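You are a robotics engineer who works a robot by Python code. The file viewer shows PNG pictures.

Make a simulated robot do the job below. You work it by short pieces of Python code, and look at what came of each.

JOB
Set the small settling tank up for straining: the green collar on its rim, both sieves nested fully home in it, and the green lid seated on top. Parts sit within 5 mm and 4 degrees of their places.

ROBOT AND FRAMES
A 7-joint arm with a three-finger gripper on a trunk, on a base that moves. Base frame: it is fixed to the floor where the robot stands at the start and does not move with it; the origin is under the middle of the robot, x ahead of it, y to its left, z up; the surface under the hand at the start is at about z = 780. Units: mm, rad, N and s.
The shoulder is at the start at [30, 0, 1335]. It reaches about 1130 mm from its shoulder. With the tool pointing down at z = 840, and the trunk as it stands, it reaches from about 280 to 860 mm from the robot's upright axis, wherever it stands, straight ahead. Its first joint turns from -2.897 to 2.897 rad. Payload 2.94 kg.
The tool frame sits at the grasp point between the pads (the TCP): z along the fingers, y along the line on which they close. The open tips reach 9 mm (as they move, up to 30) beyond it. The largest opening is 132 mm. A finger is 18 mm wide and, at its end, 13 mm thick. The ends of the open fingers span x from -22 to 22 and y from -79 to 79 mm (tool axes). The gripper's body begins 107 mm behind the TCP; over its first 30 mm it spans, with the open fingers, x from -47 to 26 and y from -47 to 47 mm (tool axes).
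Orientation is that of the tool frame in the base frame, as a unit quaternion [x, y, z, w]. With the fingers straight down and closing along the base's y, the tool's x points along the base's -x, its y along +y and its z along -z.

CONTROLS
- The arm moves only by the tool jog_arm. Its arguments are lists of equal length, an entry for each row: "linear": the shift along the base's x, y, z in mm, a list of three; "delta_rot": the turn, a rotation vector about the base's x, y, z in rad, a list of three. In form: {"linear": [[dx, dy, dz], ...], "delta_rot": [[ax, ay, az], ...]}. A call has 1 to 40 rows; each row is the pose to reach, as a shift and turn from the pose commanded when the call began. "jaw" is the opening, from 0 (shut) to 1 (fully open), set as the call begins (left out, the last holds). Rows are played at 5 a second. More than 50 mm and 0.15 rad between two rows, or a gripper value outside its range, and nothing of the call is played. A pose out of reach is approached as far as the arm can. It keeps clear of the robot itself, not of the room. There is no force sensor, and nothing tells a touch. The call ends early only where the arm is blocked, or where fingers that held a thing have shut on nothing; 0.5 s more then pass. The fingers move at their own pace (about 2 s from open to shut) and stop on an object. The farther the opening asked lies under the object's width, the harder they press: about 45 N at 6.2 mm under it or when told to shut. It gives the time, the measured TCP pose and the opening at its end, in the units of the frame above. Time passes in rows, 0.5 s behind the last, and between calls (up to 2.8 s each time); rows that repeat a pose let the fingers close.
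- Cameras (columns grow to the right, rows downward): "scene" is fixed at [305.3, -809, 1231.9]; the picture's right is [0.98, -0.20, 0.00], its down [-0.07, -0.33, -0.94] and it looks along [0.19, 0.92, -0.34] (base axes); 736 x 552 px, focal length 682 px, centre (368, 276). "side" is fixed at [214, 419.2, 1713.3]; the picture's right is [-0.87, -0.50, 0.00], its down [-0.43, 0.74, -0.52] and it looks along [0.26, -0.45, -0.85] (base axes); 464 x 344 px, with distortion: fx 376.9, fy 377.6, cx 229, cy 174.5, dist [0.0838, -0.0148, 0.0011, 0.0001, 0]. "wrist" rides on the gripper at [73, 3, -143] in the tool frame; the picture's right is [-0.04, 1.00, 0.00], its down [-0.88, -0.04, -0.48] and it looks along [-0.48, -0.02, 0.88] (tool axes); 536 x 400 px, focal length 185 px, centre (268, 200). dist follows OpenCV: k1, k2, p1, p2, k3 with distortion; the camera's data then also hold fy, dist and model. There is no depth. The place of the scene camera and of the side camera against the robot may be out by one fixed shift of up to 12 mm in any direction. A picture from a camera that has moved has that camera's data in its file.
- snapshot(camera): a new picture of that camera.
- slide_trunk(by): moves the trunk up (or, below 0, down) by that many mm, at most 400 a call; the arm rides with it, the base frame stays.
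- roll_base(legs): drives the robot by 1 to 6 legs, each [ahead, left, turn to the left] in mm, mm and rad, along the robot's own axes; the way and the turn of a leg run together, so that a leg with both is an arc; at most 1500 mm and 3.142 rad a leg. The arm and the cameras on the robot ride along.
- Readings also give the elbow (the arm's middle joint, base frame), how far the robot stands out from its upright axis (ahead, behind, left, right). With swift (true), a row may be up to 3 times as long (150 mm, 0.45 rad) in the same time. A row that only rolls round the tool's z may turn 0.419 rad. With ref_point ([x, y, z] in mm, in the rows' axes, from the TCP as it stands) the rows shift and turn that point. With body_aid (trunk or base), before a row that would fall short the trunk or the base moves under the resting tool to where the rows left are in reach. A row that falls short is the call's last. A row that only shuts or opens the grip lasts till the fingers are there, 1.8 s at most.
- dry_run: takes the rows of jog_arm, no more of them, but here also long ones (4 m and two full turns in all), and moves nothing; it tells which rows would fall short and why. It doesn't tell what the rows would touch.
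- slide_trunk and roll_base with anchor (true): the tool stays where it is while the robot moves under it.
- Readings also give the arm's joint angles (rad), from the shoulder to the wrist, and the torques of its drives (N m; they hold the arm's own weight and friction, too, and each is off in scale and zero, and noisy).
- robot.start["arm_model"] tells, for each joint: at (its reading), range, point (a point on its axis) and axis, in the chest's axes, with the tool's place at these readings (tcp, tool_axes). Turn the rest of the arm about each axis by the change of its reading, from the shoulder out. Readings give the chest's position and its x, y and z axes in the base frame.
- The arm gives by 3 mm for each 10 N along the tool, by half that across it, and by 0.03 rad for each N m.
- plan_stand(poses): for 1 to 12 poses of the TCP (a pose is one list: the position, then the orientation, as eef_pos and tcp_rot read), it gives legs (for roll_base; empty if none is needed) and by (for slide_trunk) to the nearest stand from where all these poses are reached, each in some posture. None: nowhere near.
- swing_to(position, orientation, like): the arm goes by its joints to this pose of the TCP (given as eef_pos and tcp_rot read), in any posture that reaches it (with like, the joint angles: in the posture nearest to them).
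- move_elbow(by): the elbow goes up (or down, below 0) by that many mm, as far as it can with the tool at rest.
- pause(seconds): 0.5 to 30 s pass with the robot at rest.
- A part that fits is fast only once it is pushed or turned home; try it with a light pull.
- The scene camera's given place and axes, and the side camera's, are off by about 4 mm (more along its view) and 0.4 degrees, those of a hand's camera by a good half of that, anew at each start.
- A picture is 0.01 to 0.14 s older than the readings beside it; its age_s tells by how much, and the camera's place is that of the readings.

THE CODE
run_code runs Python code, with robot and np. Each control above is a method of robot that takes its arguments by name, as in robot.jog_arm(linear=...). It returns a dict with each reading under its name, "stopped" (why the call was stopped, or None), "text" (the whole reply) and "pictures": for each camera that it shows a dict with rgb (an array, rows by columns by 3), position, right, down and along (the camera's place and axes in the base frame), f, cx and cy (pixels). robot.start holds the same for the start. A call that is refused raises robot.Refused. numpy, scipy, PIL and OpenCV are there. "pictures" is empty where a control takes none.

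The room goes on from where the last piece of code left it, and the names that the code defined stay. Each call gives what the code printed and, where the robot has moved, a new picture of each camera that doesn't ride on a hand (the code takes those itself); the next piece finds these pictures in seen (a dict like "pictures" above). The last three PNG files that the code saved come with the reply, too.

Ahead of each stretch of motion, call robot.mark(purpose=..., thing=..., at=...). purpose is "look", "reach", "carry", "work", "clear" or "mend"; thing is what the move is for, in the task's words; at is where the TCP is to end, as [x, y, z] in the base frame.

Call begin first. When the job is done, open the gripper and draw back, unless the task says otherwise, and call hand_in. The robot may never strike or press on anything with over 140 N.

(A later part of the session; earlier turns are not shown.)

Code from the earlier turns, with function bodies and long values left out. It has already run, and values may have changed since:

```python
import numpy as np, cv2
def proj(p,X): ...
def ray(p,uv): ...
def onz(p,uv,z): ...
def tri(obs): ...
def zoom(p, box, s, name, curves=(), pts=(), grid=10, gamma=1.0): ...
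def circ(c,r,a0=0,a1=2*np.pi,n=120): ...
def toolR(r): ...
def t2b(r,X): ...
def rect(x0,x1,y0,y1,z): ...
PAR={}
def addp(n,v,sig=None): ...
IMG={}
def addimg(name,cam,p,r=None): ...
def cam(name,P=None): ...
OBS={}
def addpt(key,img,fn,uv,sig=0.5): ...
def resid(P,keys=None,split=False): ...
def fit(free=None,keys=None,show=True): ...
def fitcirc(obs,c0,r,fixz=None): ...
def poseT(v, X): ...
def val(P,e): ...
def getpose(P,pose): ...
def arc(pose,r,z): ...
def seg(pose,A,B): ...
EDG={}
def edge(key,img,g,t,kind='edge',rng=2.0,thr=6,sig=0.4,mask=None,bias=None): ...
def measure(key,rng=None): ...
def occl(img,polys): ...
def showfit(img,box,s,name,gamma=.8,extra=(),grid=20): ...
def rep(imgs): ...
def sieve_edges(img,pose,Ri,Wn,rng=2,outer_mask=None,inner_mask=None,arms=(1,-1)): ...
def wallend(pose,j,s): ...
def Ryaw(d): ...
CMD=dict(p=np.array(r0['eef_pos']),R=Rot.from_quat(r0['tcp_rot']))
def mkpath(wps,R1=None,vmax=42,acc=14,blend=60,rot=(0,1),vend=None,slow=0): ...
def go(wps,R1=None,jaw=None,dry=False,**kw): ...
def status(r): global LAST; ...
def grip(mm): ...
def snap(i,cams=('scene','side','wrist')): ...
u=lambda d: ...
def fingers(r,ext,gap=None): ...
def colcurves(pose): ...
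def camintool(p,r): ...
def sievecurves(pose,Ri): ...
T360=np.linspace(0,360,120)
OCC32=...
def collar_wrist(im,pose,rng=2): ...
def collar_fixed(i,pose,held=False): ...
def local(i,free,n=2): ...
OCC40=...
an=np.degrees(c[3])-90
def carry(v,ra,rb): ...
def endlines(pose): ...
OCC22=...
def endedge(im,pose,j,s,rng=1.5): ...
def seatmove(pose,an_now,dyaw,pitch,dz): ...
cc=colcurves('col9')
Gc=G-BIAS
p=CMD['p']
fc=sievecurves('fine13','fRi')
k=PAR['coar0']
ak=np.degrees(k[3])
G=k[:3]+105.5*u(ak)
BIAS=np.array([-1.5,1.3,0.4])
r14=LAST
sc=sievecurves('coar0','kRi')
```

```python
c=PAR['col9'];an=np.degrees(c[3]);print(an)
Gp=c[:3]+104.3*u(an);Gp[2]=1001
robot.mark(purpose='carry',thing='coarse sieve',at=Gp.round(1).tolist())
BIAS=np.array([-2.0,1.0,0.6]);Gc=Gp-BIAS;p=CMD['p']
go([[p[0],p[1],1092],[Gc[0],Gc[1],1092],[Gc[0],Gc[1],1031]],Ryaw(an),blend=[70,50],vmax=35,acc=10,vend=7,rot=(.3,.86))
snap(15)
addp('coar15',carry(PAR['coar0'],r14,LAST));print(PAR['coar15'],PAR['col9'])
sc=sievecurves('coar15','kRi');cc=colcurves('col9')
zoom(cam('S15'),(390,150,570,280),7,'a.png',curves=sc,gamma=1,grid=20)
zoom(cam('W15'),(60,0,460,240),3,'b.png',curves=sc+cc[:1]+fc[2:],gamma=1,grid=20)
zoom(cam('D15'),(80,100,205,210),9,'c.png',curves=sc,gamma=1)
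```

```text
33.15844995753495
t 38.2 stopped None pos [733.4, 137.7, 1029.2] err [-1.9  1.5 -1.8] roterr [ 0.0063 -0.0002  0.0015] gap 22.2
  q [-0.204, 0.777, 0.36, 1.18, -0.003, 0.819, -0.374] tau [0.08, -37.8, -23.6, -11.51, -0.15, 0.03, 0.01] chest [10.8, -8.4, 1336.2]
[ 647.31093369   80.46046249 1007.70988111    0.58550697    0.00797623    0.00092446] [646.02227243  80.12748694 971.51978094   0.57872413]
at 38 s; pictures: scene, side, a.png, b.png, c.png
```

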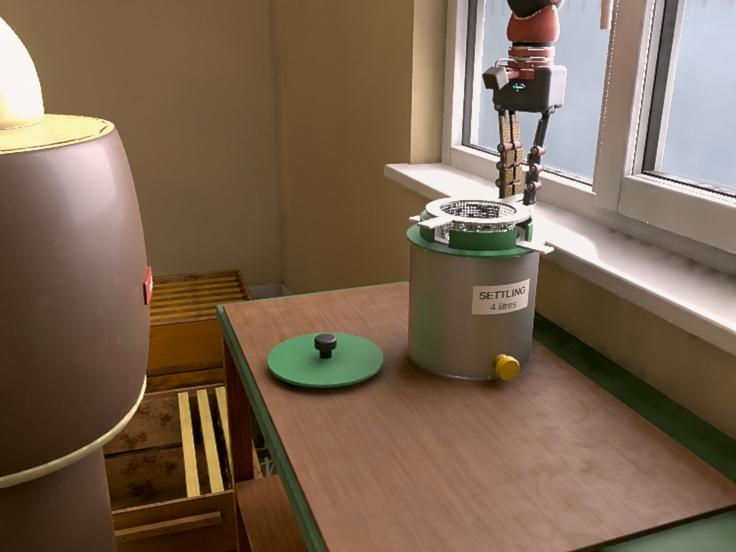

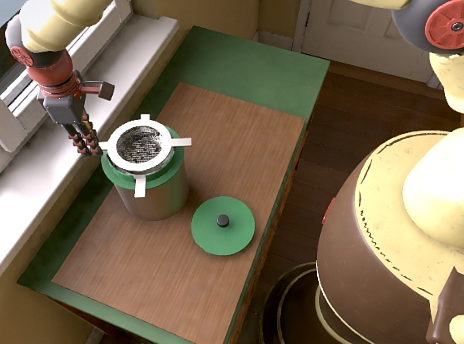

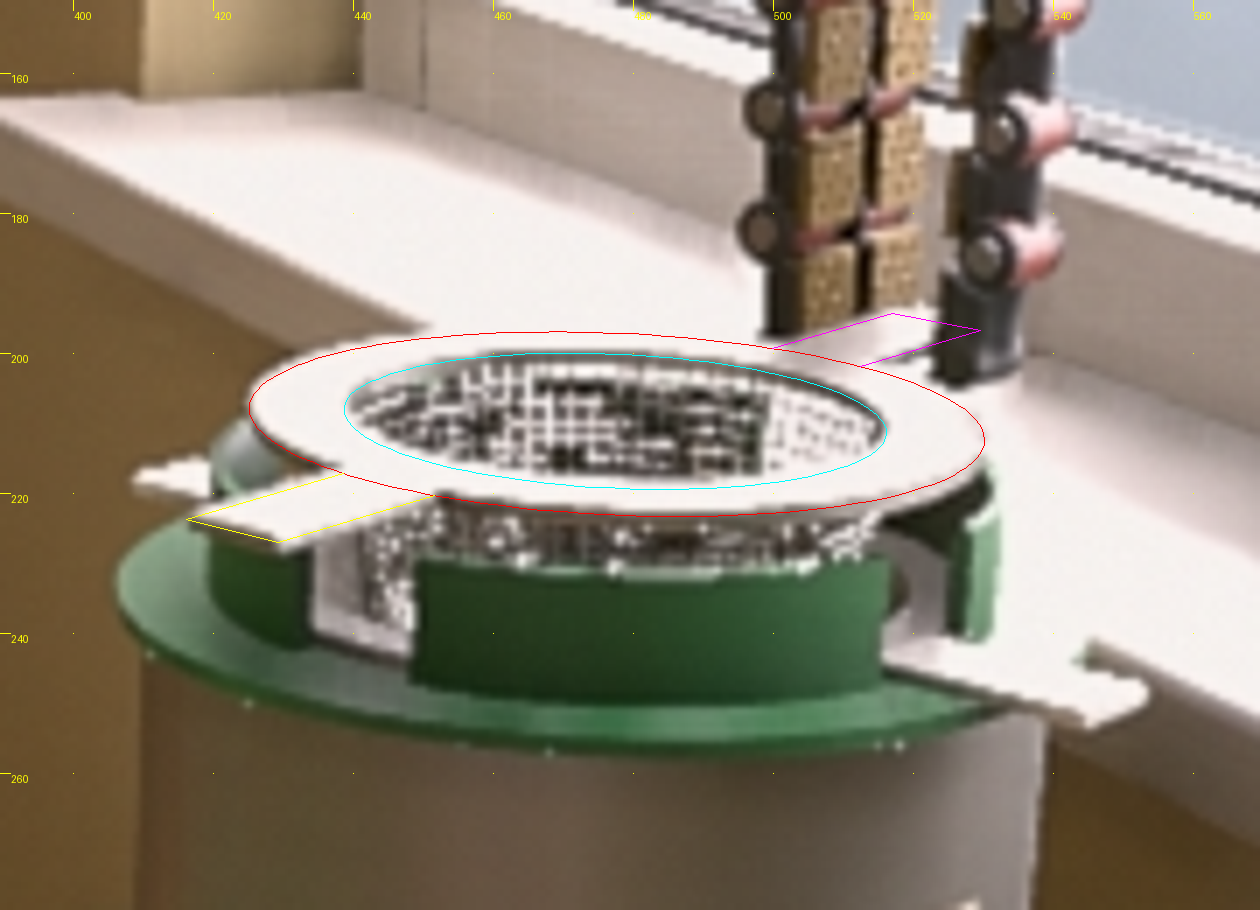

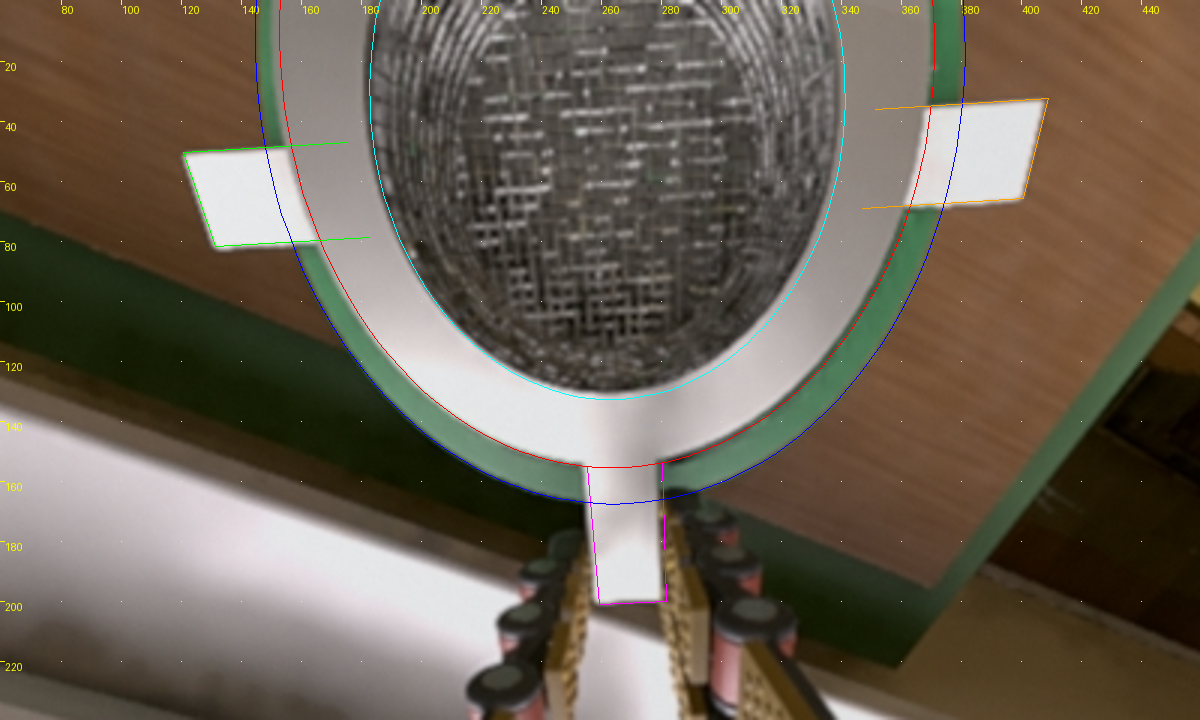

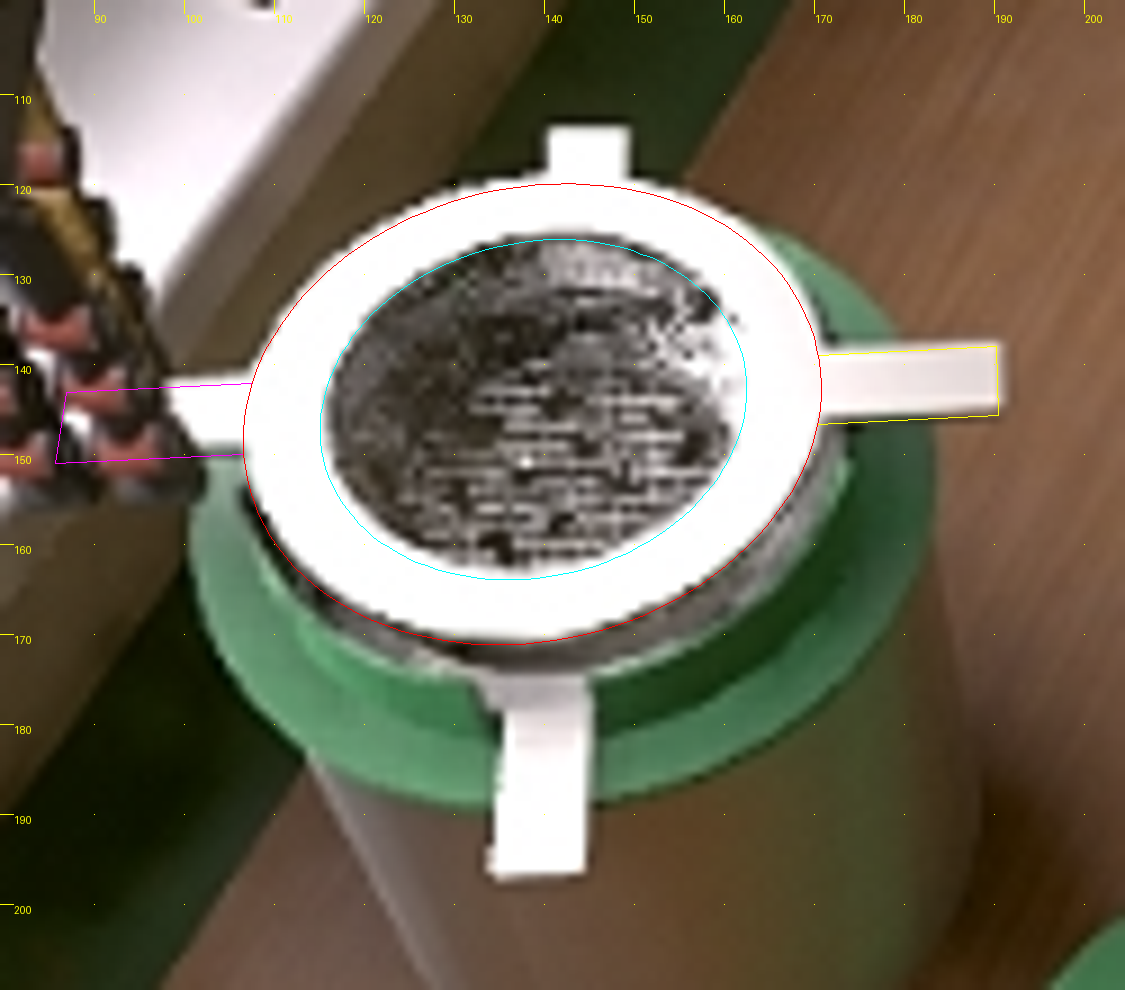

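```python
def arm_edges(img,pose,Wn,arms,r0=100,rng=2):
    b='b_'+IMG[img]['cam']
    for s in arms:
        edge((pose,'a',s,img),img,seg(pose,lambda P,s=s:[s*r0,-s*P[Wn][0],0],lambda P,s=s:[s*114,-s*P[Wn][0],0]),np.linspace(0,1,4),'down',rng,bias=(b,1))
        edge((pose,'b',s,img),img,seg(pose,lambda P,s=s:[s*114,s*P[Wn][0],0],lambda P,s=s:[s*r0,s*P[Wn][0],0]),np.linspace(0,1,4),'down',rng,bias=(b,1))
        edge((pose,'e',s,img),img,seg(pose,lambda P,s=s:[s*P['sL'][0],-s*6,0],lambda P,s=s:[s*P['sL'][0],s*6,0]),np.linspace(0,1,3),'down',rng,bias=(b,1))
occl('W15',OCC22)
sieve_edges('W15','coar15','kRi','kW',3,arms=(),inner_mask=lambda u,v:v>50,outer_mask=lambda u,v:(v>85)|(v<30))
sieve_edges('D15','coar15','kRi','kW',2,arms=(-1,),inner_mask=lambda u,v:(u<140)|(v>150),outer_mask=lambda u,v:~((abs(u-145)<7)&(v<125)))
sieve_edges('S15','coar15','kRi','kW',2,arms=(),inner_mask=lambda u,v:v<210,outer_mask=lambda u,v:(v>214)|(u<440))
edge(('flange','W15'),'W15',arc('col9','cRf',0),np.arange(0,360,5),'edge',2.5,thr=4,mask=lambda u,v:(v>85)|(v<30))
arm_edges('W15','fine13','fW',(1,-1));arm_edges('D15','fine13','fW',(1,-1),r0=105)
fit(show=False)
for k in EDG: measure(k,1.2)
fit(show=['W15','col9','fine13','coar15','tank'])
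rep(['W15','S15','D15'])
for n in('coar15','fine13'): print(n,PAR[n][:3]-PAR['col9'][:3],np.degrees(PAR[n][3:]),np.degrees(PAR['col9'][3]))
print(camintool(IMG['W15']['p'],LAST))
```

```text
tank [644.69  79.71 967.62] +- [0.4  0.47 0.48]
col9 [646.03  80.04 971.43   0.58] +- [0.34 0.37 0.45 0.  ]
fine13 [646.52  79.73 975.11   2.15  -0.02   0.02] +- [0.38 0.44 0.54 0.   0.02 0.03]
W15_t [-0.05  0.51 -0.92] +- [0.33 0.31 0.28]
W15_r [ 0.001  -0.0004  0.0008] +- [0.0013 0.0013 0.0013]
coar15 [ 646.87   78.56 1009.26    0.58    0.01    0.  ] +- [0.34 0.37 0.44 0.   0.   0.  ]
('coar15', 'o', 0, 'W15') 12 mean 0.13 rms 0.18 | ('coar15', 'o', 1, 'W15') 11 mean 0.11 rms 0.19 | ('coar15', 'i', 'W15') 22 mean 0.06 rms 0.15 | ('coar15', 'o', 0, 'D15') 26 mean 0.03 rms 0.18 | ('coar15', 'o', 1, 'D15') 22 mean 0.00 rms 0.16 | ('coar15', 'i', 'D15') 30 mean 0.05 rms 0.23 | ('coar15', 'a', -1, 'D15') 6 mean 0.04 rms 0.09 | ('coar15', 'b', -1, 'D15') 6 mean 0.05 rms 0.09 | ('coar15', 'e', -1, 'D15') 3 mean 0.37 rms 0.37 | ('coar15', 'o', 0, 'S15') 14 mean 0.02 rms 0.12 | ('coar15', 'o', 1, 'S15') 15 mean 0.06 rms 0.22 | ('coar15', 'i', 'S15') 25 mean 0.00 rms 0.20 | ('flange', 'W15') 31 mean -0.03 rms 0.24 | ('fine13', 'a', 1, 'W15') 4 mean -0.07 rms 0.18 | ('fine13', 'b', 1, 'W15') 4 mean -0.03 rms 0.06 | ('fine13', 'e', 1, 'W15') 3 mean -0.06 rms 0.15 | ('fine13', 'a', -1, 'W15') 4 mean -0.07 rms 0.14 | ('fine13', 'b', -1, 'W15') 4 mean -0.28 rms 0.34 | ('fine13', 'e', -1, 'W15') 3 mean -0.05 rms 0.14 | ('fine13', 'a', 1, 'D15') 4 mean 0.02 rms 0.21 | ('fine13', 'b', 1, 'D15') 4 mean -0.09 rms 0.11 | ('fine13', 'e', 1, 'D15') 3 mean -0.09 rms 0.11 | ('fine13', 'a', -1, 'D15') 4 mean -0.20 rms 0.20 | ('fine13', 'b', -1, 'D15') 4 mean 0.37 rms 0.38 | ('fine13', 'e', -1, 'D15') 3 mean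 -0.19 rms 0.21 | 
coar15 [ 0.83722909 -1.47506911 37.83714353] [33.15651055  0.31254161  0.18483715] 33.18030437900307
fine13 [ 0.48980348 -0.30674083  3.68541326] [123.13624419  -0.87239152   0.91124329] 33.18030437900307
(array([  72.15624739,    1.86873996, -143.35537581]), array([[-0.04455384,  0.99898643,  0.00053488],
       [-0.87930959, -0.03903016, -0.47461658],
       [-0.47424438, -0.02170019,  0.88012844]]))
at 38 s; pictures: none, as the robot has not moved
```

```python
seatmove('coar15',an,0,0,30.6)
snap(16)
addp('coar16',carry(PAR['coar15'],IMG['W15']['r'],LAST));print(PAR['coar16'])
occl('W16',OCC22)
sieve_edges('W16','coar16','kRi','kW',3,arms=(),inner_mask=lambda u,v:v>50,outer_mask=lambda u,v:(v>85)|(v<15))
arm_edges('D16','coar16','kW',(-1,),r0=90)
edge(('flange','W16'),'W16',arc('col9','cRf',0),np.arange(0,360,5),'edge',2.5,thr=4,mask=lambda u,v:(v>85)|(v<15))
arm_edges('W16','fine13','fW',(1,-1))
local(16,['coar16'])
for n in('coar16',): print(n,PAR[n][:3]-PAR['col9'][:3],np.degrees(PAR[n][3:]))
zoom(cam('S16'),(390,170,570,290),7,'a.png',curves=cc[:1],gamma=1,grid=20)
zoom(cam('W16'),(60,0,460,240),3,'b.png',gamma=1,grid=20)
zoom(cam('D16'),(80,100,205,210),9,'c.png',gamma=1)
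```

```text
shift [-0.84  1.48  0.  ]
t 39.6 stopped None pos [733.3, 138.2, 1001.7] err [-1.2  0.5  1.3] roterr [ 0.0052  0.0036 -0.0004] gap 22.2
  q [-0.206, 0.819, 0.37, 1.159, -0.002, 0.791, -0.372] tau [-0.57, -34.95, -21.96, -11.11, -0.02, -0.23, -0.04] chest [10.5, -8.4, 1336.2]
[646.58085318  79.20387631 982.16298854   0.57678491   0.00432185   0.00705733]
coar16 [645.8   80.47 981.23   0.58   0.01  -0.  ] +- [0.24 0.27 0.35 0.01 0.01 0.01]
W16_t [-0.18 -0.06  0.67] +- [0.27 0.19 0.16]
W16_r [-0.0005 -0.0004 -0.0006] +- [0.0012 0.0009 0.0008]
('coar16', 'o', 0, 'W16') 11 mean -0.02 rms 0.07 | ('coar16', 'o', 1, 'W16') 11 mean -0.07 rms 0.09 | ('coar16', 'i', 'W16') 22 mean 0.13 rms 0.18 | ('coar16', 'a', -1, 'D16') 4 mean 0.11 rms 0.22 | ('coar16', 'b', -1, 'D16') 4 mean 0.14 rms 0.17 | ('coar16', 'e', -1, 'D16') 3 mean 0.51 rms 0.51 | ('flange', 'W16') 26 mean -0.10 rms 0.24 | ('fine13', 'a', 1, 'W16') 4 mean -0.13 rms 0.17 | ('fine13', 'b', 1, 'W16') 4 mean -0.13 rms 0.17 | ('fine13', 'e', 1, 'W16') 3 mean -0.04 rms 0.11 | ('fine13', 'a', -1, 'W16') 4 mean -0.23 rms 0.24 | ('fine13', 'b', -1, 'W16') 4 mean -0.23 rms 0.27 | ('fine13', 'e', -1, 'W16') 3 mean 0.09 rms 0.13 | 
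coar16 [-0.22888399  0.43373401  9.80086489] [33.45264233  0.32067407 -0.19421772]
at 40 s; pictures: scene, side, a.png, b.png, c.png
```

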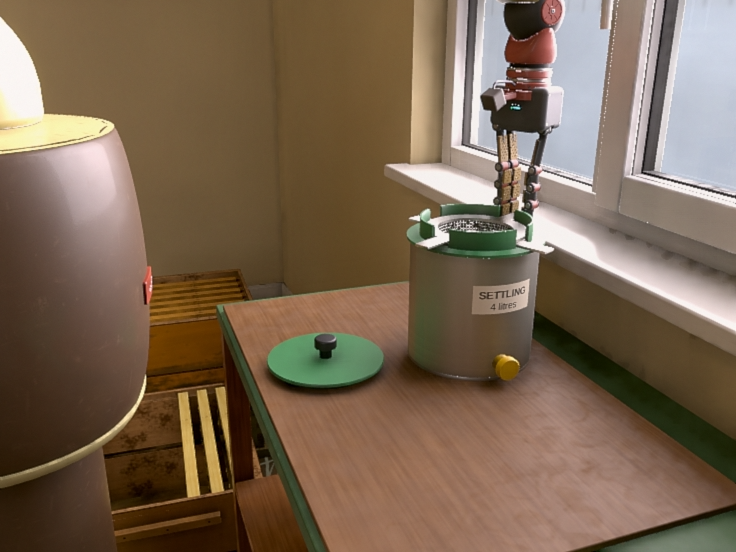

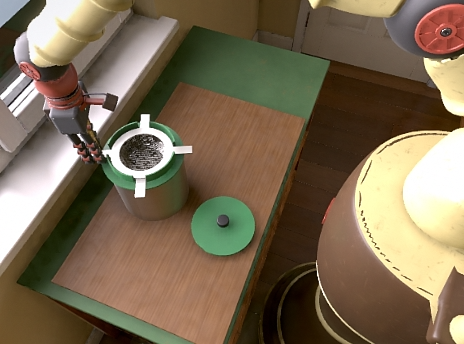

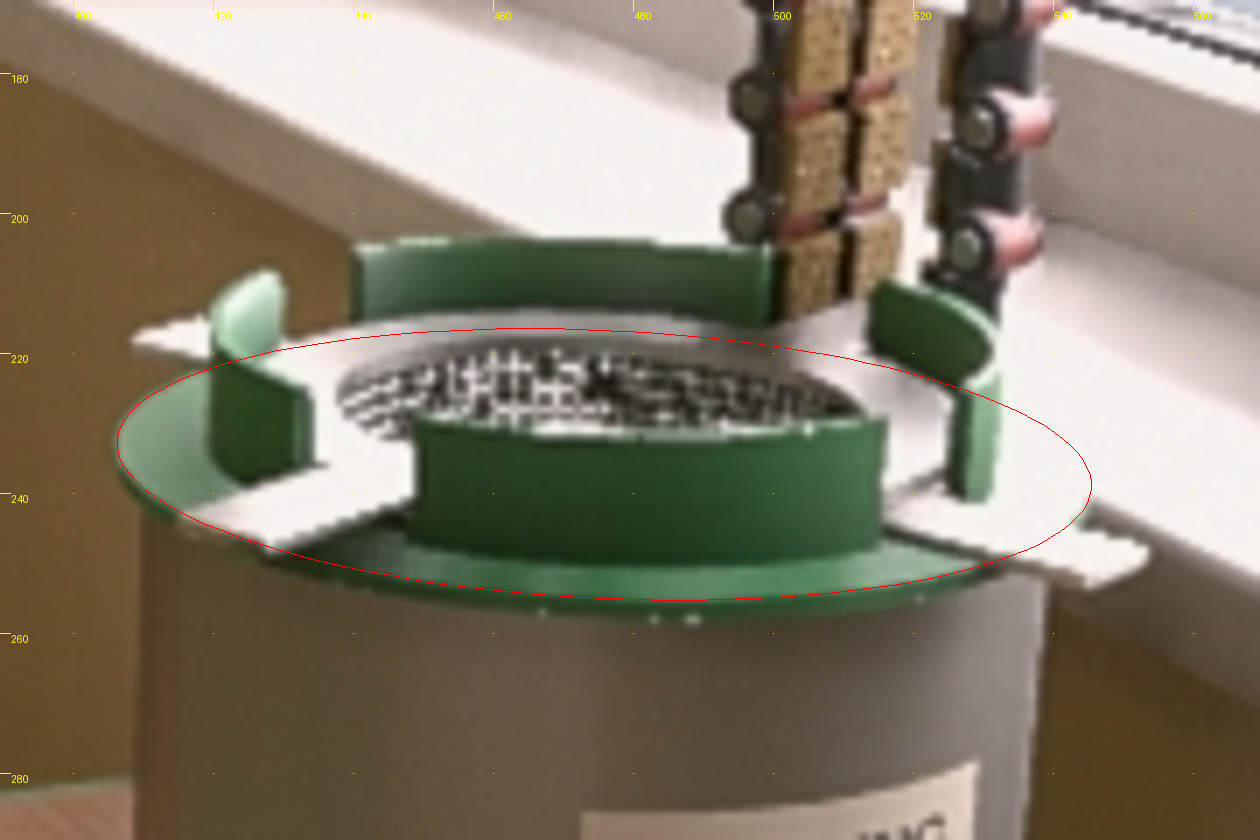

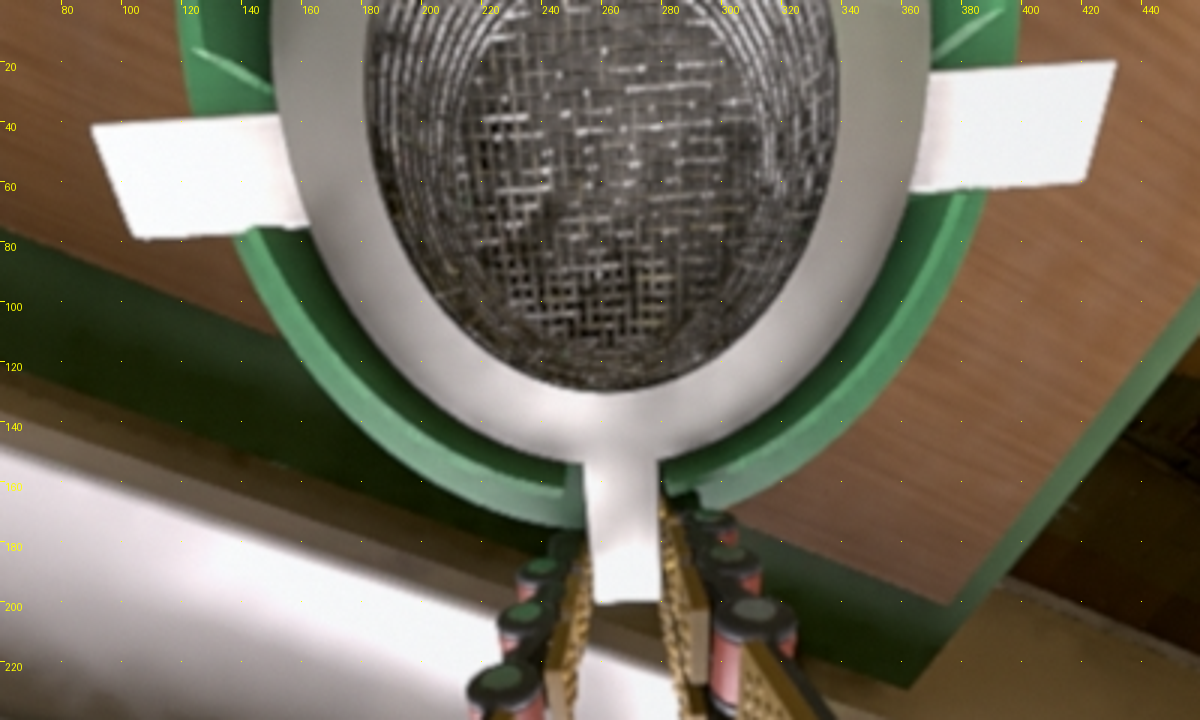

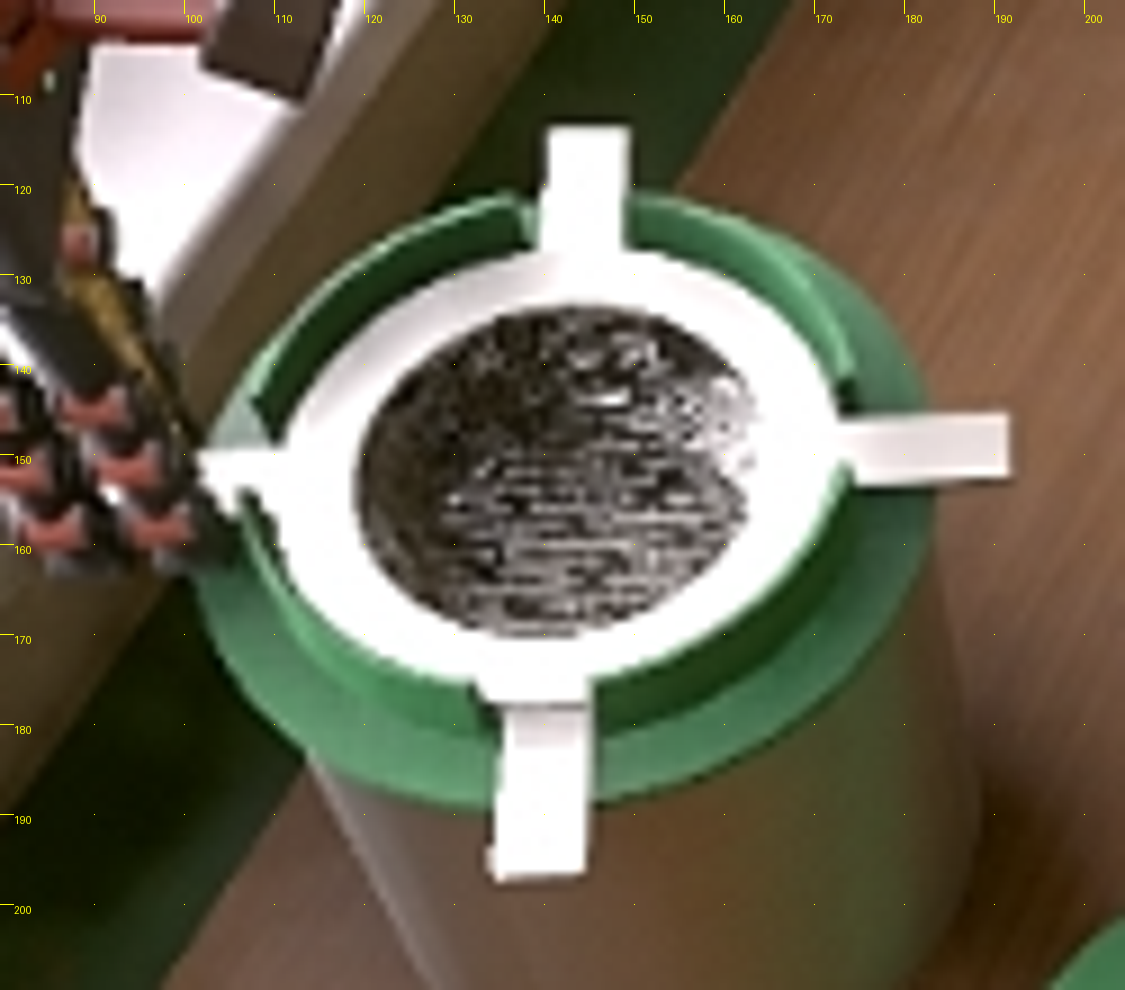

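```python
p=CMD['p']
robot.mark(purpose='clear',thing='coarse sieve',at=(p+BIAS+[0,0,55]).round(1).tolist())
grip(32)
snap(17)
kn,e=tri([(cam('S0'),(325,338)),(cam('D0'),(222.4,219.6)),(cam('W0'),(446.2,137.3))]);print('knob',kn,e)
G=PAR['lid0'].copy();G[2]+=35.5
robot.mark(purpose='reach',thing='green lid',at=G.round(1).tolist())
BIAS=np.array([-1.8,1.0,0.6]);Gc=G-BIAS
go([p+u(an)*2+[0,0,68],[Gc[0],Gc[1],1064],[Gc[0],Gc[1],876]],jaw=52,blend=[32,75],vmax=40,acc=12,vend=10)
snap(18)
lc=[arc('lid0','lR',0)(PAR,T360),arc('lid0',15,28.5)(PAR,T360)]
zoom(cam('S18'),(255,180,570,400),4,'a.png',curves=fingers(LAST,29.9)+lc,gamma=.8,grid=20)
zoom(cam('W18'),(60,40,470,320),3,'b.png',curves=fingers(LAST,29.9)+lc,gamma=1,grid=20)
```

```text
t 40.4 stopped None pos [733.6, 137.8, 1001.7] err [-0.9  0.1  1.3] roterr [ 0.0058  0.0017 -0.0004] gap 32.0
  q [-0.206, 0.819, 0.37, 1.159, -0.003, 0.791, -0.372] tau [-1.05, -33.41, -21.76, -11.38, -0.07, -0.71, 0.06] chest [8.4, -9.4, 1335.9]
knob [428.25488793  79.7677775  829.57061344] [array([-0.3,  0.2]), array([ 0., -0.]), array([0.1, 0.2])]
t 44.2 stopped None pos [430.3, 78.7, 876.5] err [-0.3 -0.4  0.5] roterr [ 0.0031 -0.0033 -0.0004] gap 52.2
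  q [-0.216, 0.466, 0.84, 1.758, -0.061, 0.072, -0.304] tau [0.36, -23.9, -15.14, -3.2, -0.15, -0.01, -0.04] chest [7.6, -8.4, 1335.9]
at 44 s; pictures: scene, side, a.png, b.png
```

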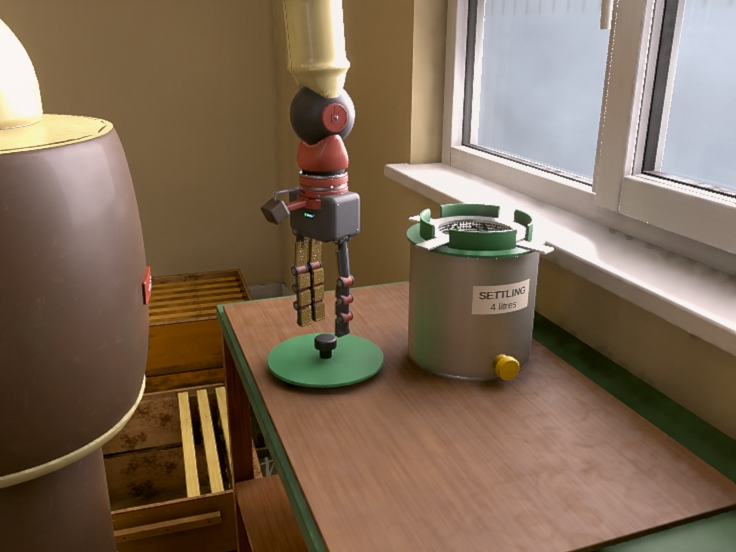

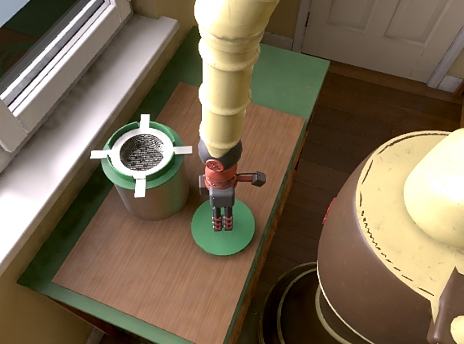

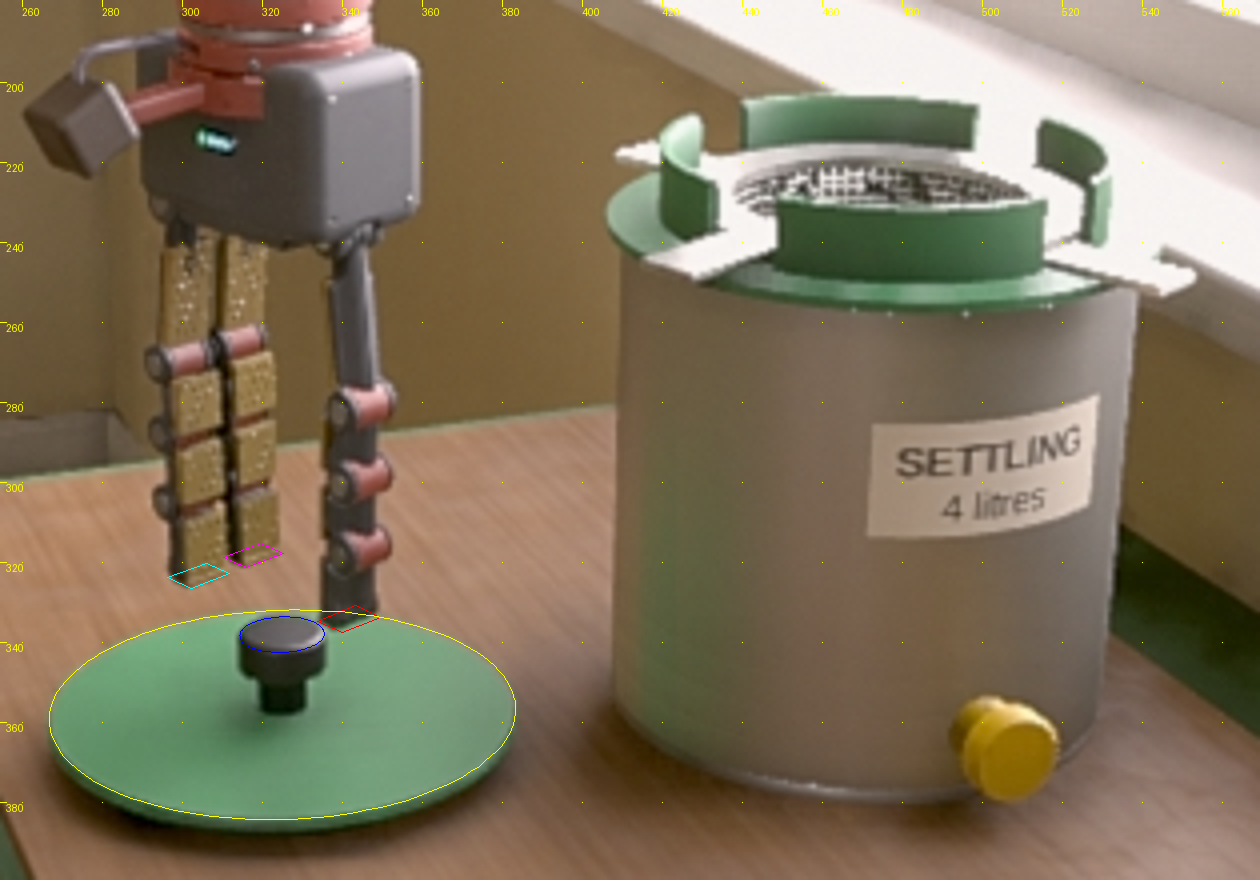

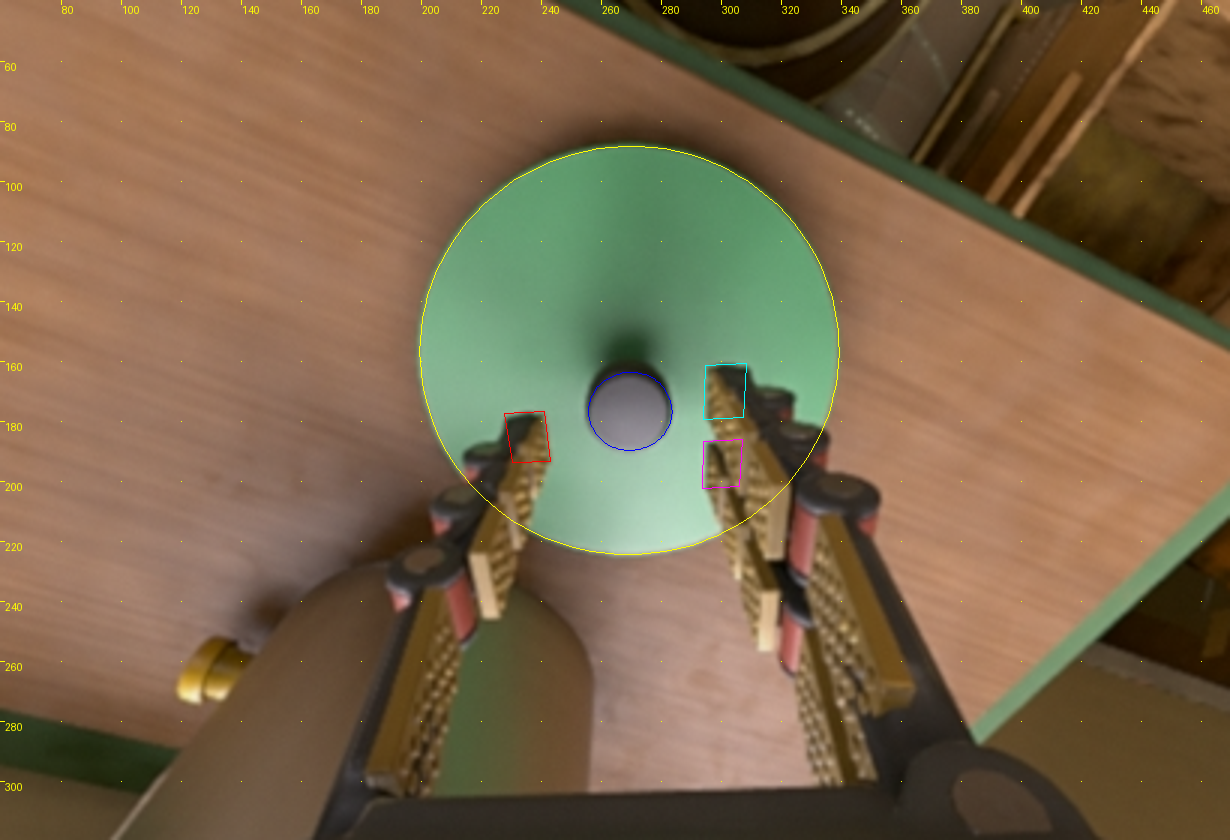

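```python
addp('col18',np.r_[PAR['col9'],0,0]);addp('fine18',PAR['fine13'][:4]);v=PAR['coar16'].copy();v[2]-=2;v[4:]=0;addp('coar18',v)
edge(('flange','S18'),'S18',arc('col18','cRf',0),np.arange(0,360,5),'edge',1.5,mask=lambda u,v:((v>250)&(u>445)&(u<520))|((u<417)&(v<241)&(v>223)))
edge(('flange','D18'),'D18',arc('col18','cRf',0),np.arange(0,360,5),'edge',1.5,mask=lambda u,v:((v>162)&(abs(u-140)>8))|((v<143)&(v>128)&(u>168)))
for j in(1,2,3): edge(('wall',j,'D18'),'D18',arc('col18','cRw','cH'),np.linspace(16,74,8)+90*j,'ridge',1.2,thr=8,sig=.7,mask=lambda u,v:v<145)
edge(('wall',2,'S18'),'S18',arc('col18',lambda P:P['cRw'][0]+1.5,'cH'),np.linspace(16,74,8)+180,'down',1.5,thr=8,sig=.7)
for j,s in((0,1),(0,-1),(2,1),(3,-1)): endedge('S18','col18',j,s)
sieve_edges('D18','coar18','kRi','kW',2,arms=(),inner_mask=lambda u,v:(u<140)|(v>155),outer_mask=lambda u,v:(v<144)&(abs(u-144)>8))
arm_edges('D18','coar18','kW',(1,-1),r0=102);arm_edges('D18','fine18','fW',(1,-1),r0=105)
edge(('coar18','o','S18'),'S18',arc('coar18','sRo',0),np.linspace(16,74,10),'down',2,bias=('b_scene',1))
edge(('coar18','i','S18'),'S18',arc('coar18','kRi',0),np.linspace(0,90,10),'up',2,bias=('b_scene',-1))
edge(('coar18','a','S18'),'S18',seg('coar18',lambda P:[-95,P['kW'][0],0],lambda P:[-114,P['kW'][0],0]),np.linspace(0,1,5),'down',2,bias=('b_scene',1))
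edge(('fine18','a','S18'),'S18',seg('fine18',lambda P:[P['sL'][0],-7,0],lambda P:[P['sL'][0],7,0]),np.linspace(0,1,4),'down',2,bias=('b_scene',1))
occl('W17',OCC32)
sieve_edges('W17','coar18','kRi','kW',3,arms=(),inner_mask=lambda u,v:v>50,outer_mask=lambda u,v:(v>85)|(v<15))
edge(('flange','W17'),'W17',arc('col18','cRf',0),np.arange(0,360,5),'edge',2.5,thr=4,mask=lambda u,v:(v>85)|(v<15))
arm_edges('W17','fine18','fW',(1,-1))
ims=['S18','D18','W17']
for it in range(2):
    fit(['col18','fine18','coar18','W17_t','W17_r'],[k for k in OBS if OBS[k]['img'] in ims],show=it==1)
    for k in EDG:
        if EDG[k]['img'] in ims: measure(k,1.2)
for n in('col18','fine18','coar18'): print(n,(PAR[n][:3]-PAR['tank']).round(1),np.degrees(PAR[n][3:]).round(2))
showfit('S18',(390,180,570,280),7,'a.png',gamma=1)
zoom(cam('S18'),(400,190,560,270),9,'b.png',gamma=1.6,grid=20)
zoom(cam('D18'),(80,100,205,210),9,'c.png',gamma=1.3)
```

```text
col18 [645.61  80.22 971.75   0.58   0.    -0.  ] +- [0.16 0.21 0.23 0.   0.   0.  ]
fine18 [646.3   79.71 975.46   2.15] +- [0.18 0.2  0.21 0.  ]
coar18 [645.77  80.47 979.58   0.58  -0.    -0.  ] +- [0.21 0.18 0.17 0.   0.   0.  ]
W17_t [-0.09  0.02  0.24] +- [0.26 0.22 0.23]
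W17_r [-0.0005 -0.0001  0.0003] +- [0.0013 0.0012 0.0012]
col18 [0.9 0.5 4.1] [32.99  0.19 -0.24]
fine18 [1.6 0.  7.8] [123.05]
coar18 [ 1.1  0.8 12. ] [33.31 -0.05 -0.18]
at 44 s; pictures: a.png, b.png, c.png
```

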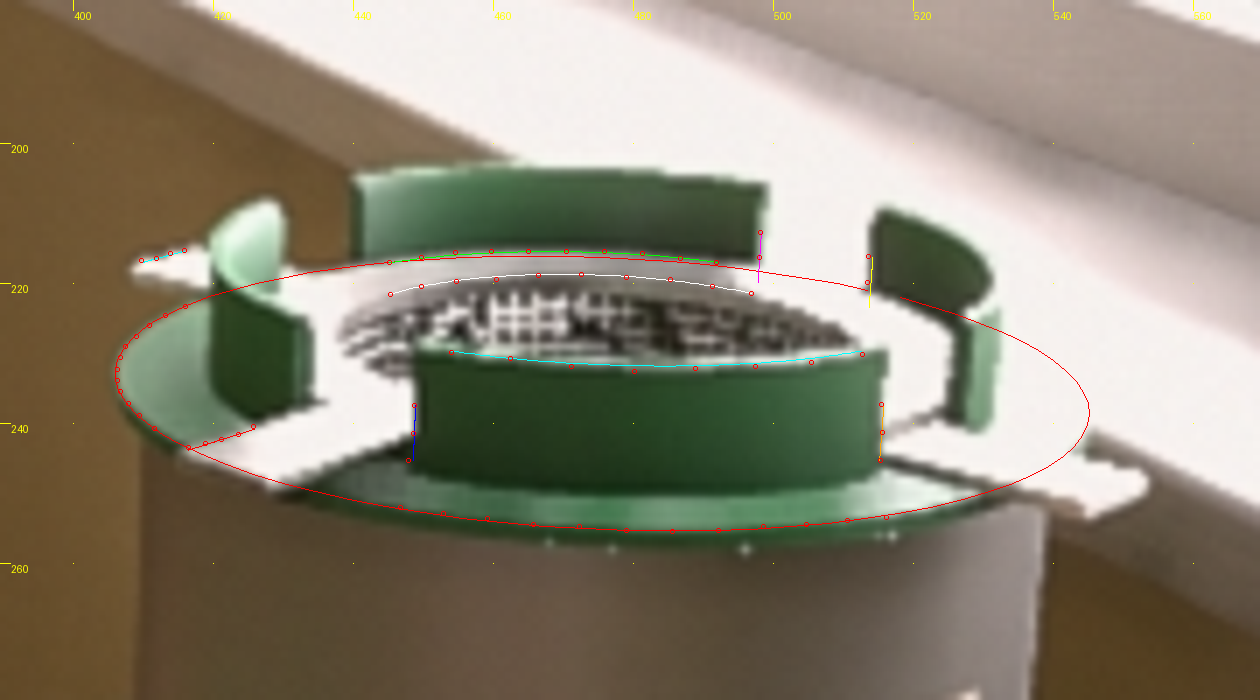

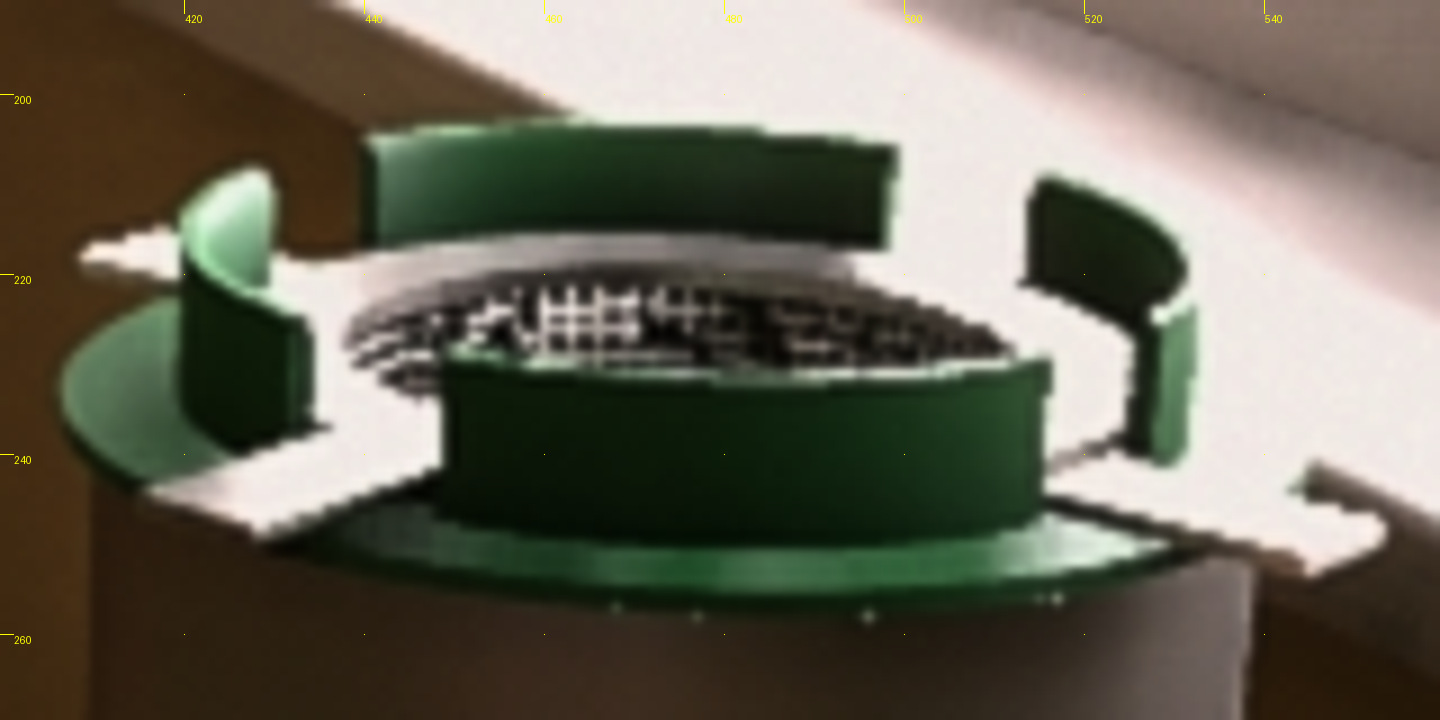

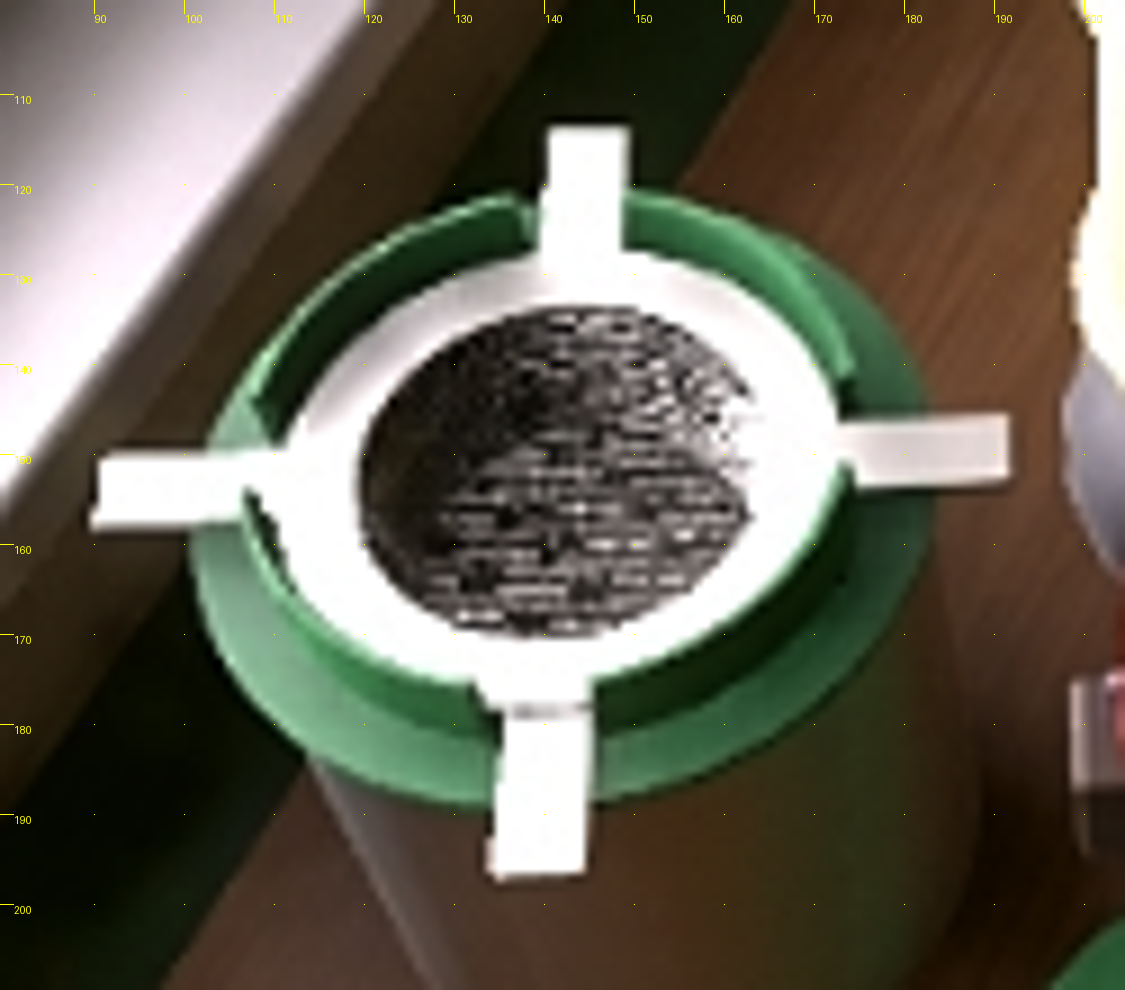

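```python
BIAS=np.array([-1.0,0.3,0.5])
go([G-BIAS],vmax=14,acc=14,vend=7)
grip(20)
snap(19);r19=LAST
zoom(cam('S19'),(255,280,400,400),8,'a.png',curves=fingers(LAST,29.3)+lc,gamma=.8,grid=20)
zoom(cam('W19'),(140,60,400,280),4,'b.png',curves=fingers(LAST,29.3)+lc,gamma=1,grid=20)
```

```text
t 45.7 stopped None pos [428.8, 81.3, 835.9] err [-1.   1.5 -0.2] roterr [0.0082 0.0004 0.0015] gap 52.2
  q [-0.216, 0.552, 0.874, 1.681, -0.065, 0.028, -0.3] tau [0.35, -24.83, -15.23, -2.44, -0.12, 0.07, -0.09] chest [7.7, -8.4, 1335.9]
t 46.8 stopped None pos [427.4, 81.7, 836.9] err [-2.4  1.9  0.8] roterr [0.0077 0.0023 0.0015] gap 31.2
  q [-0.216, 0.565, 0.853, 1.696, -0.016, 0.021, -0.347] tau [0.06, -23.94, -15.33, -2.33, -0.29, 0.01, 0.02] chest [7.7, -8.4, 1335.9]
at 47 s; pictures: scene, side, a.png, b.png
```

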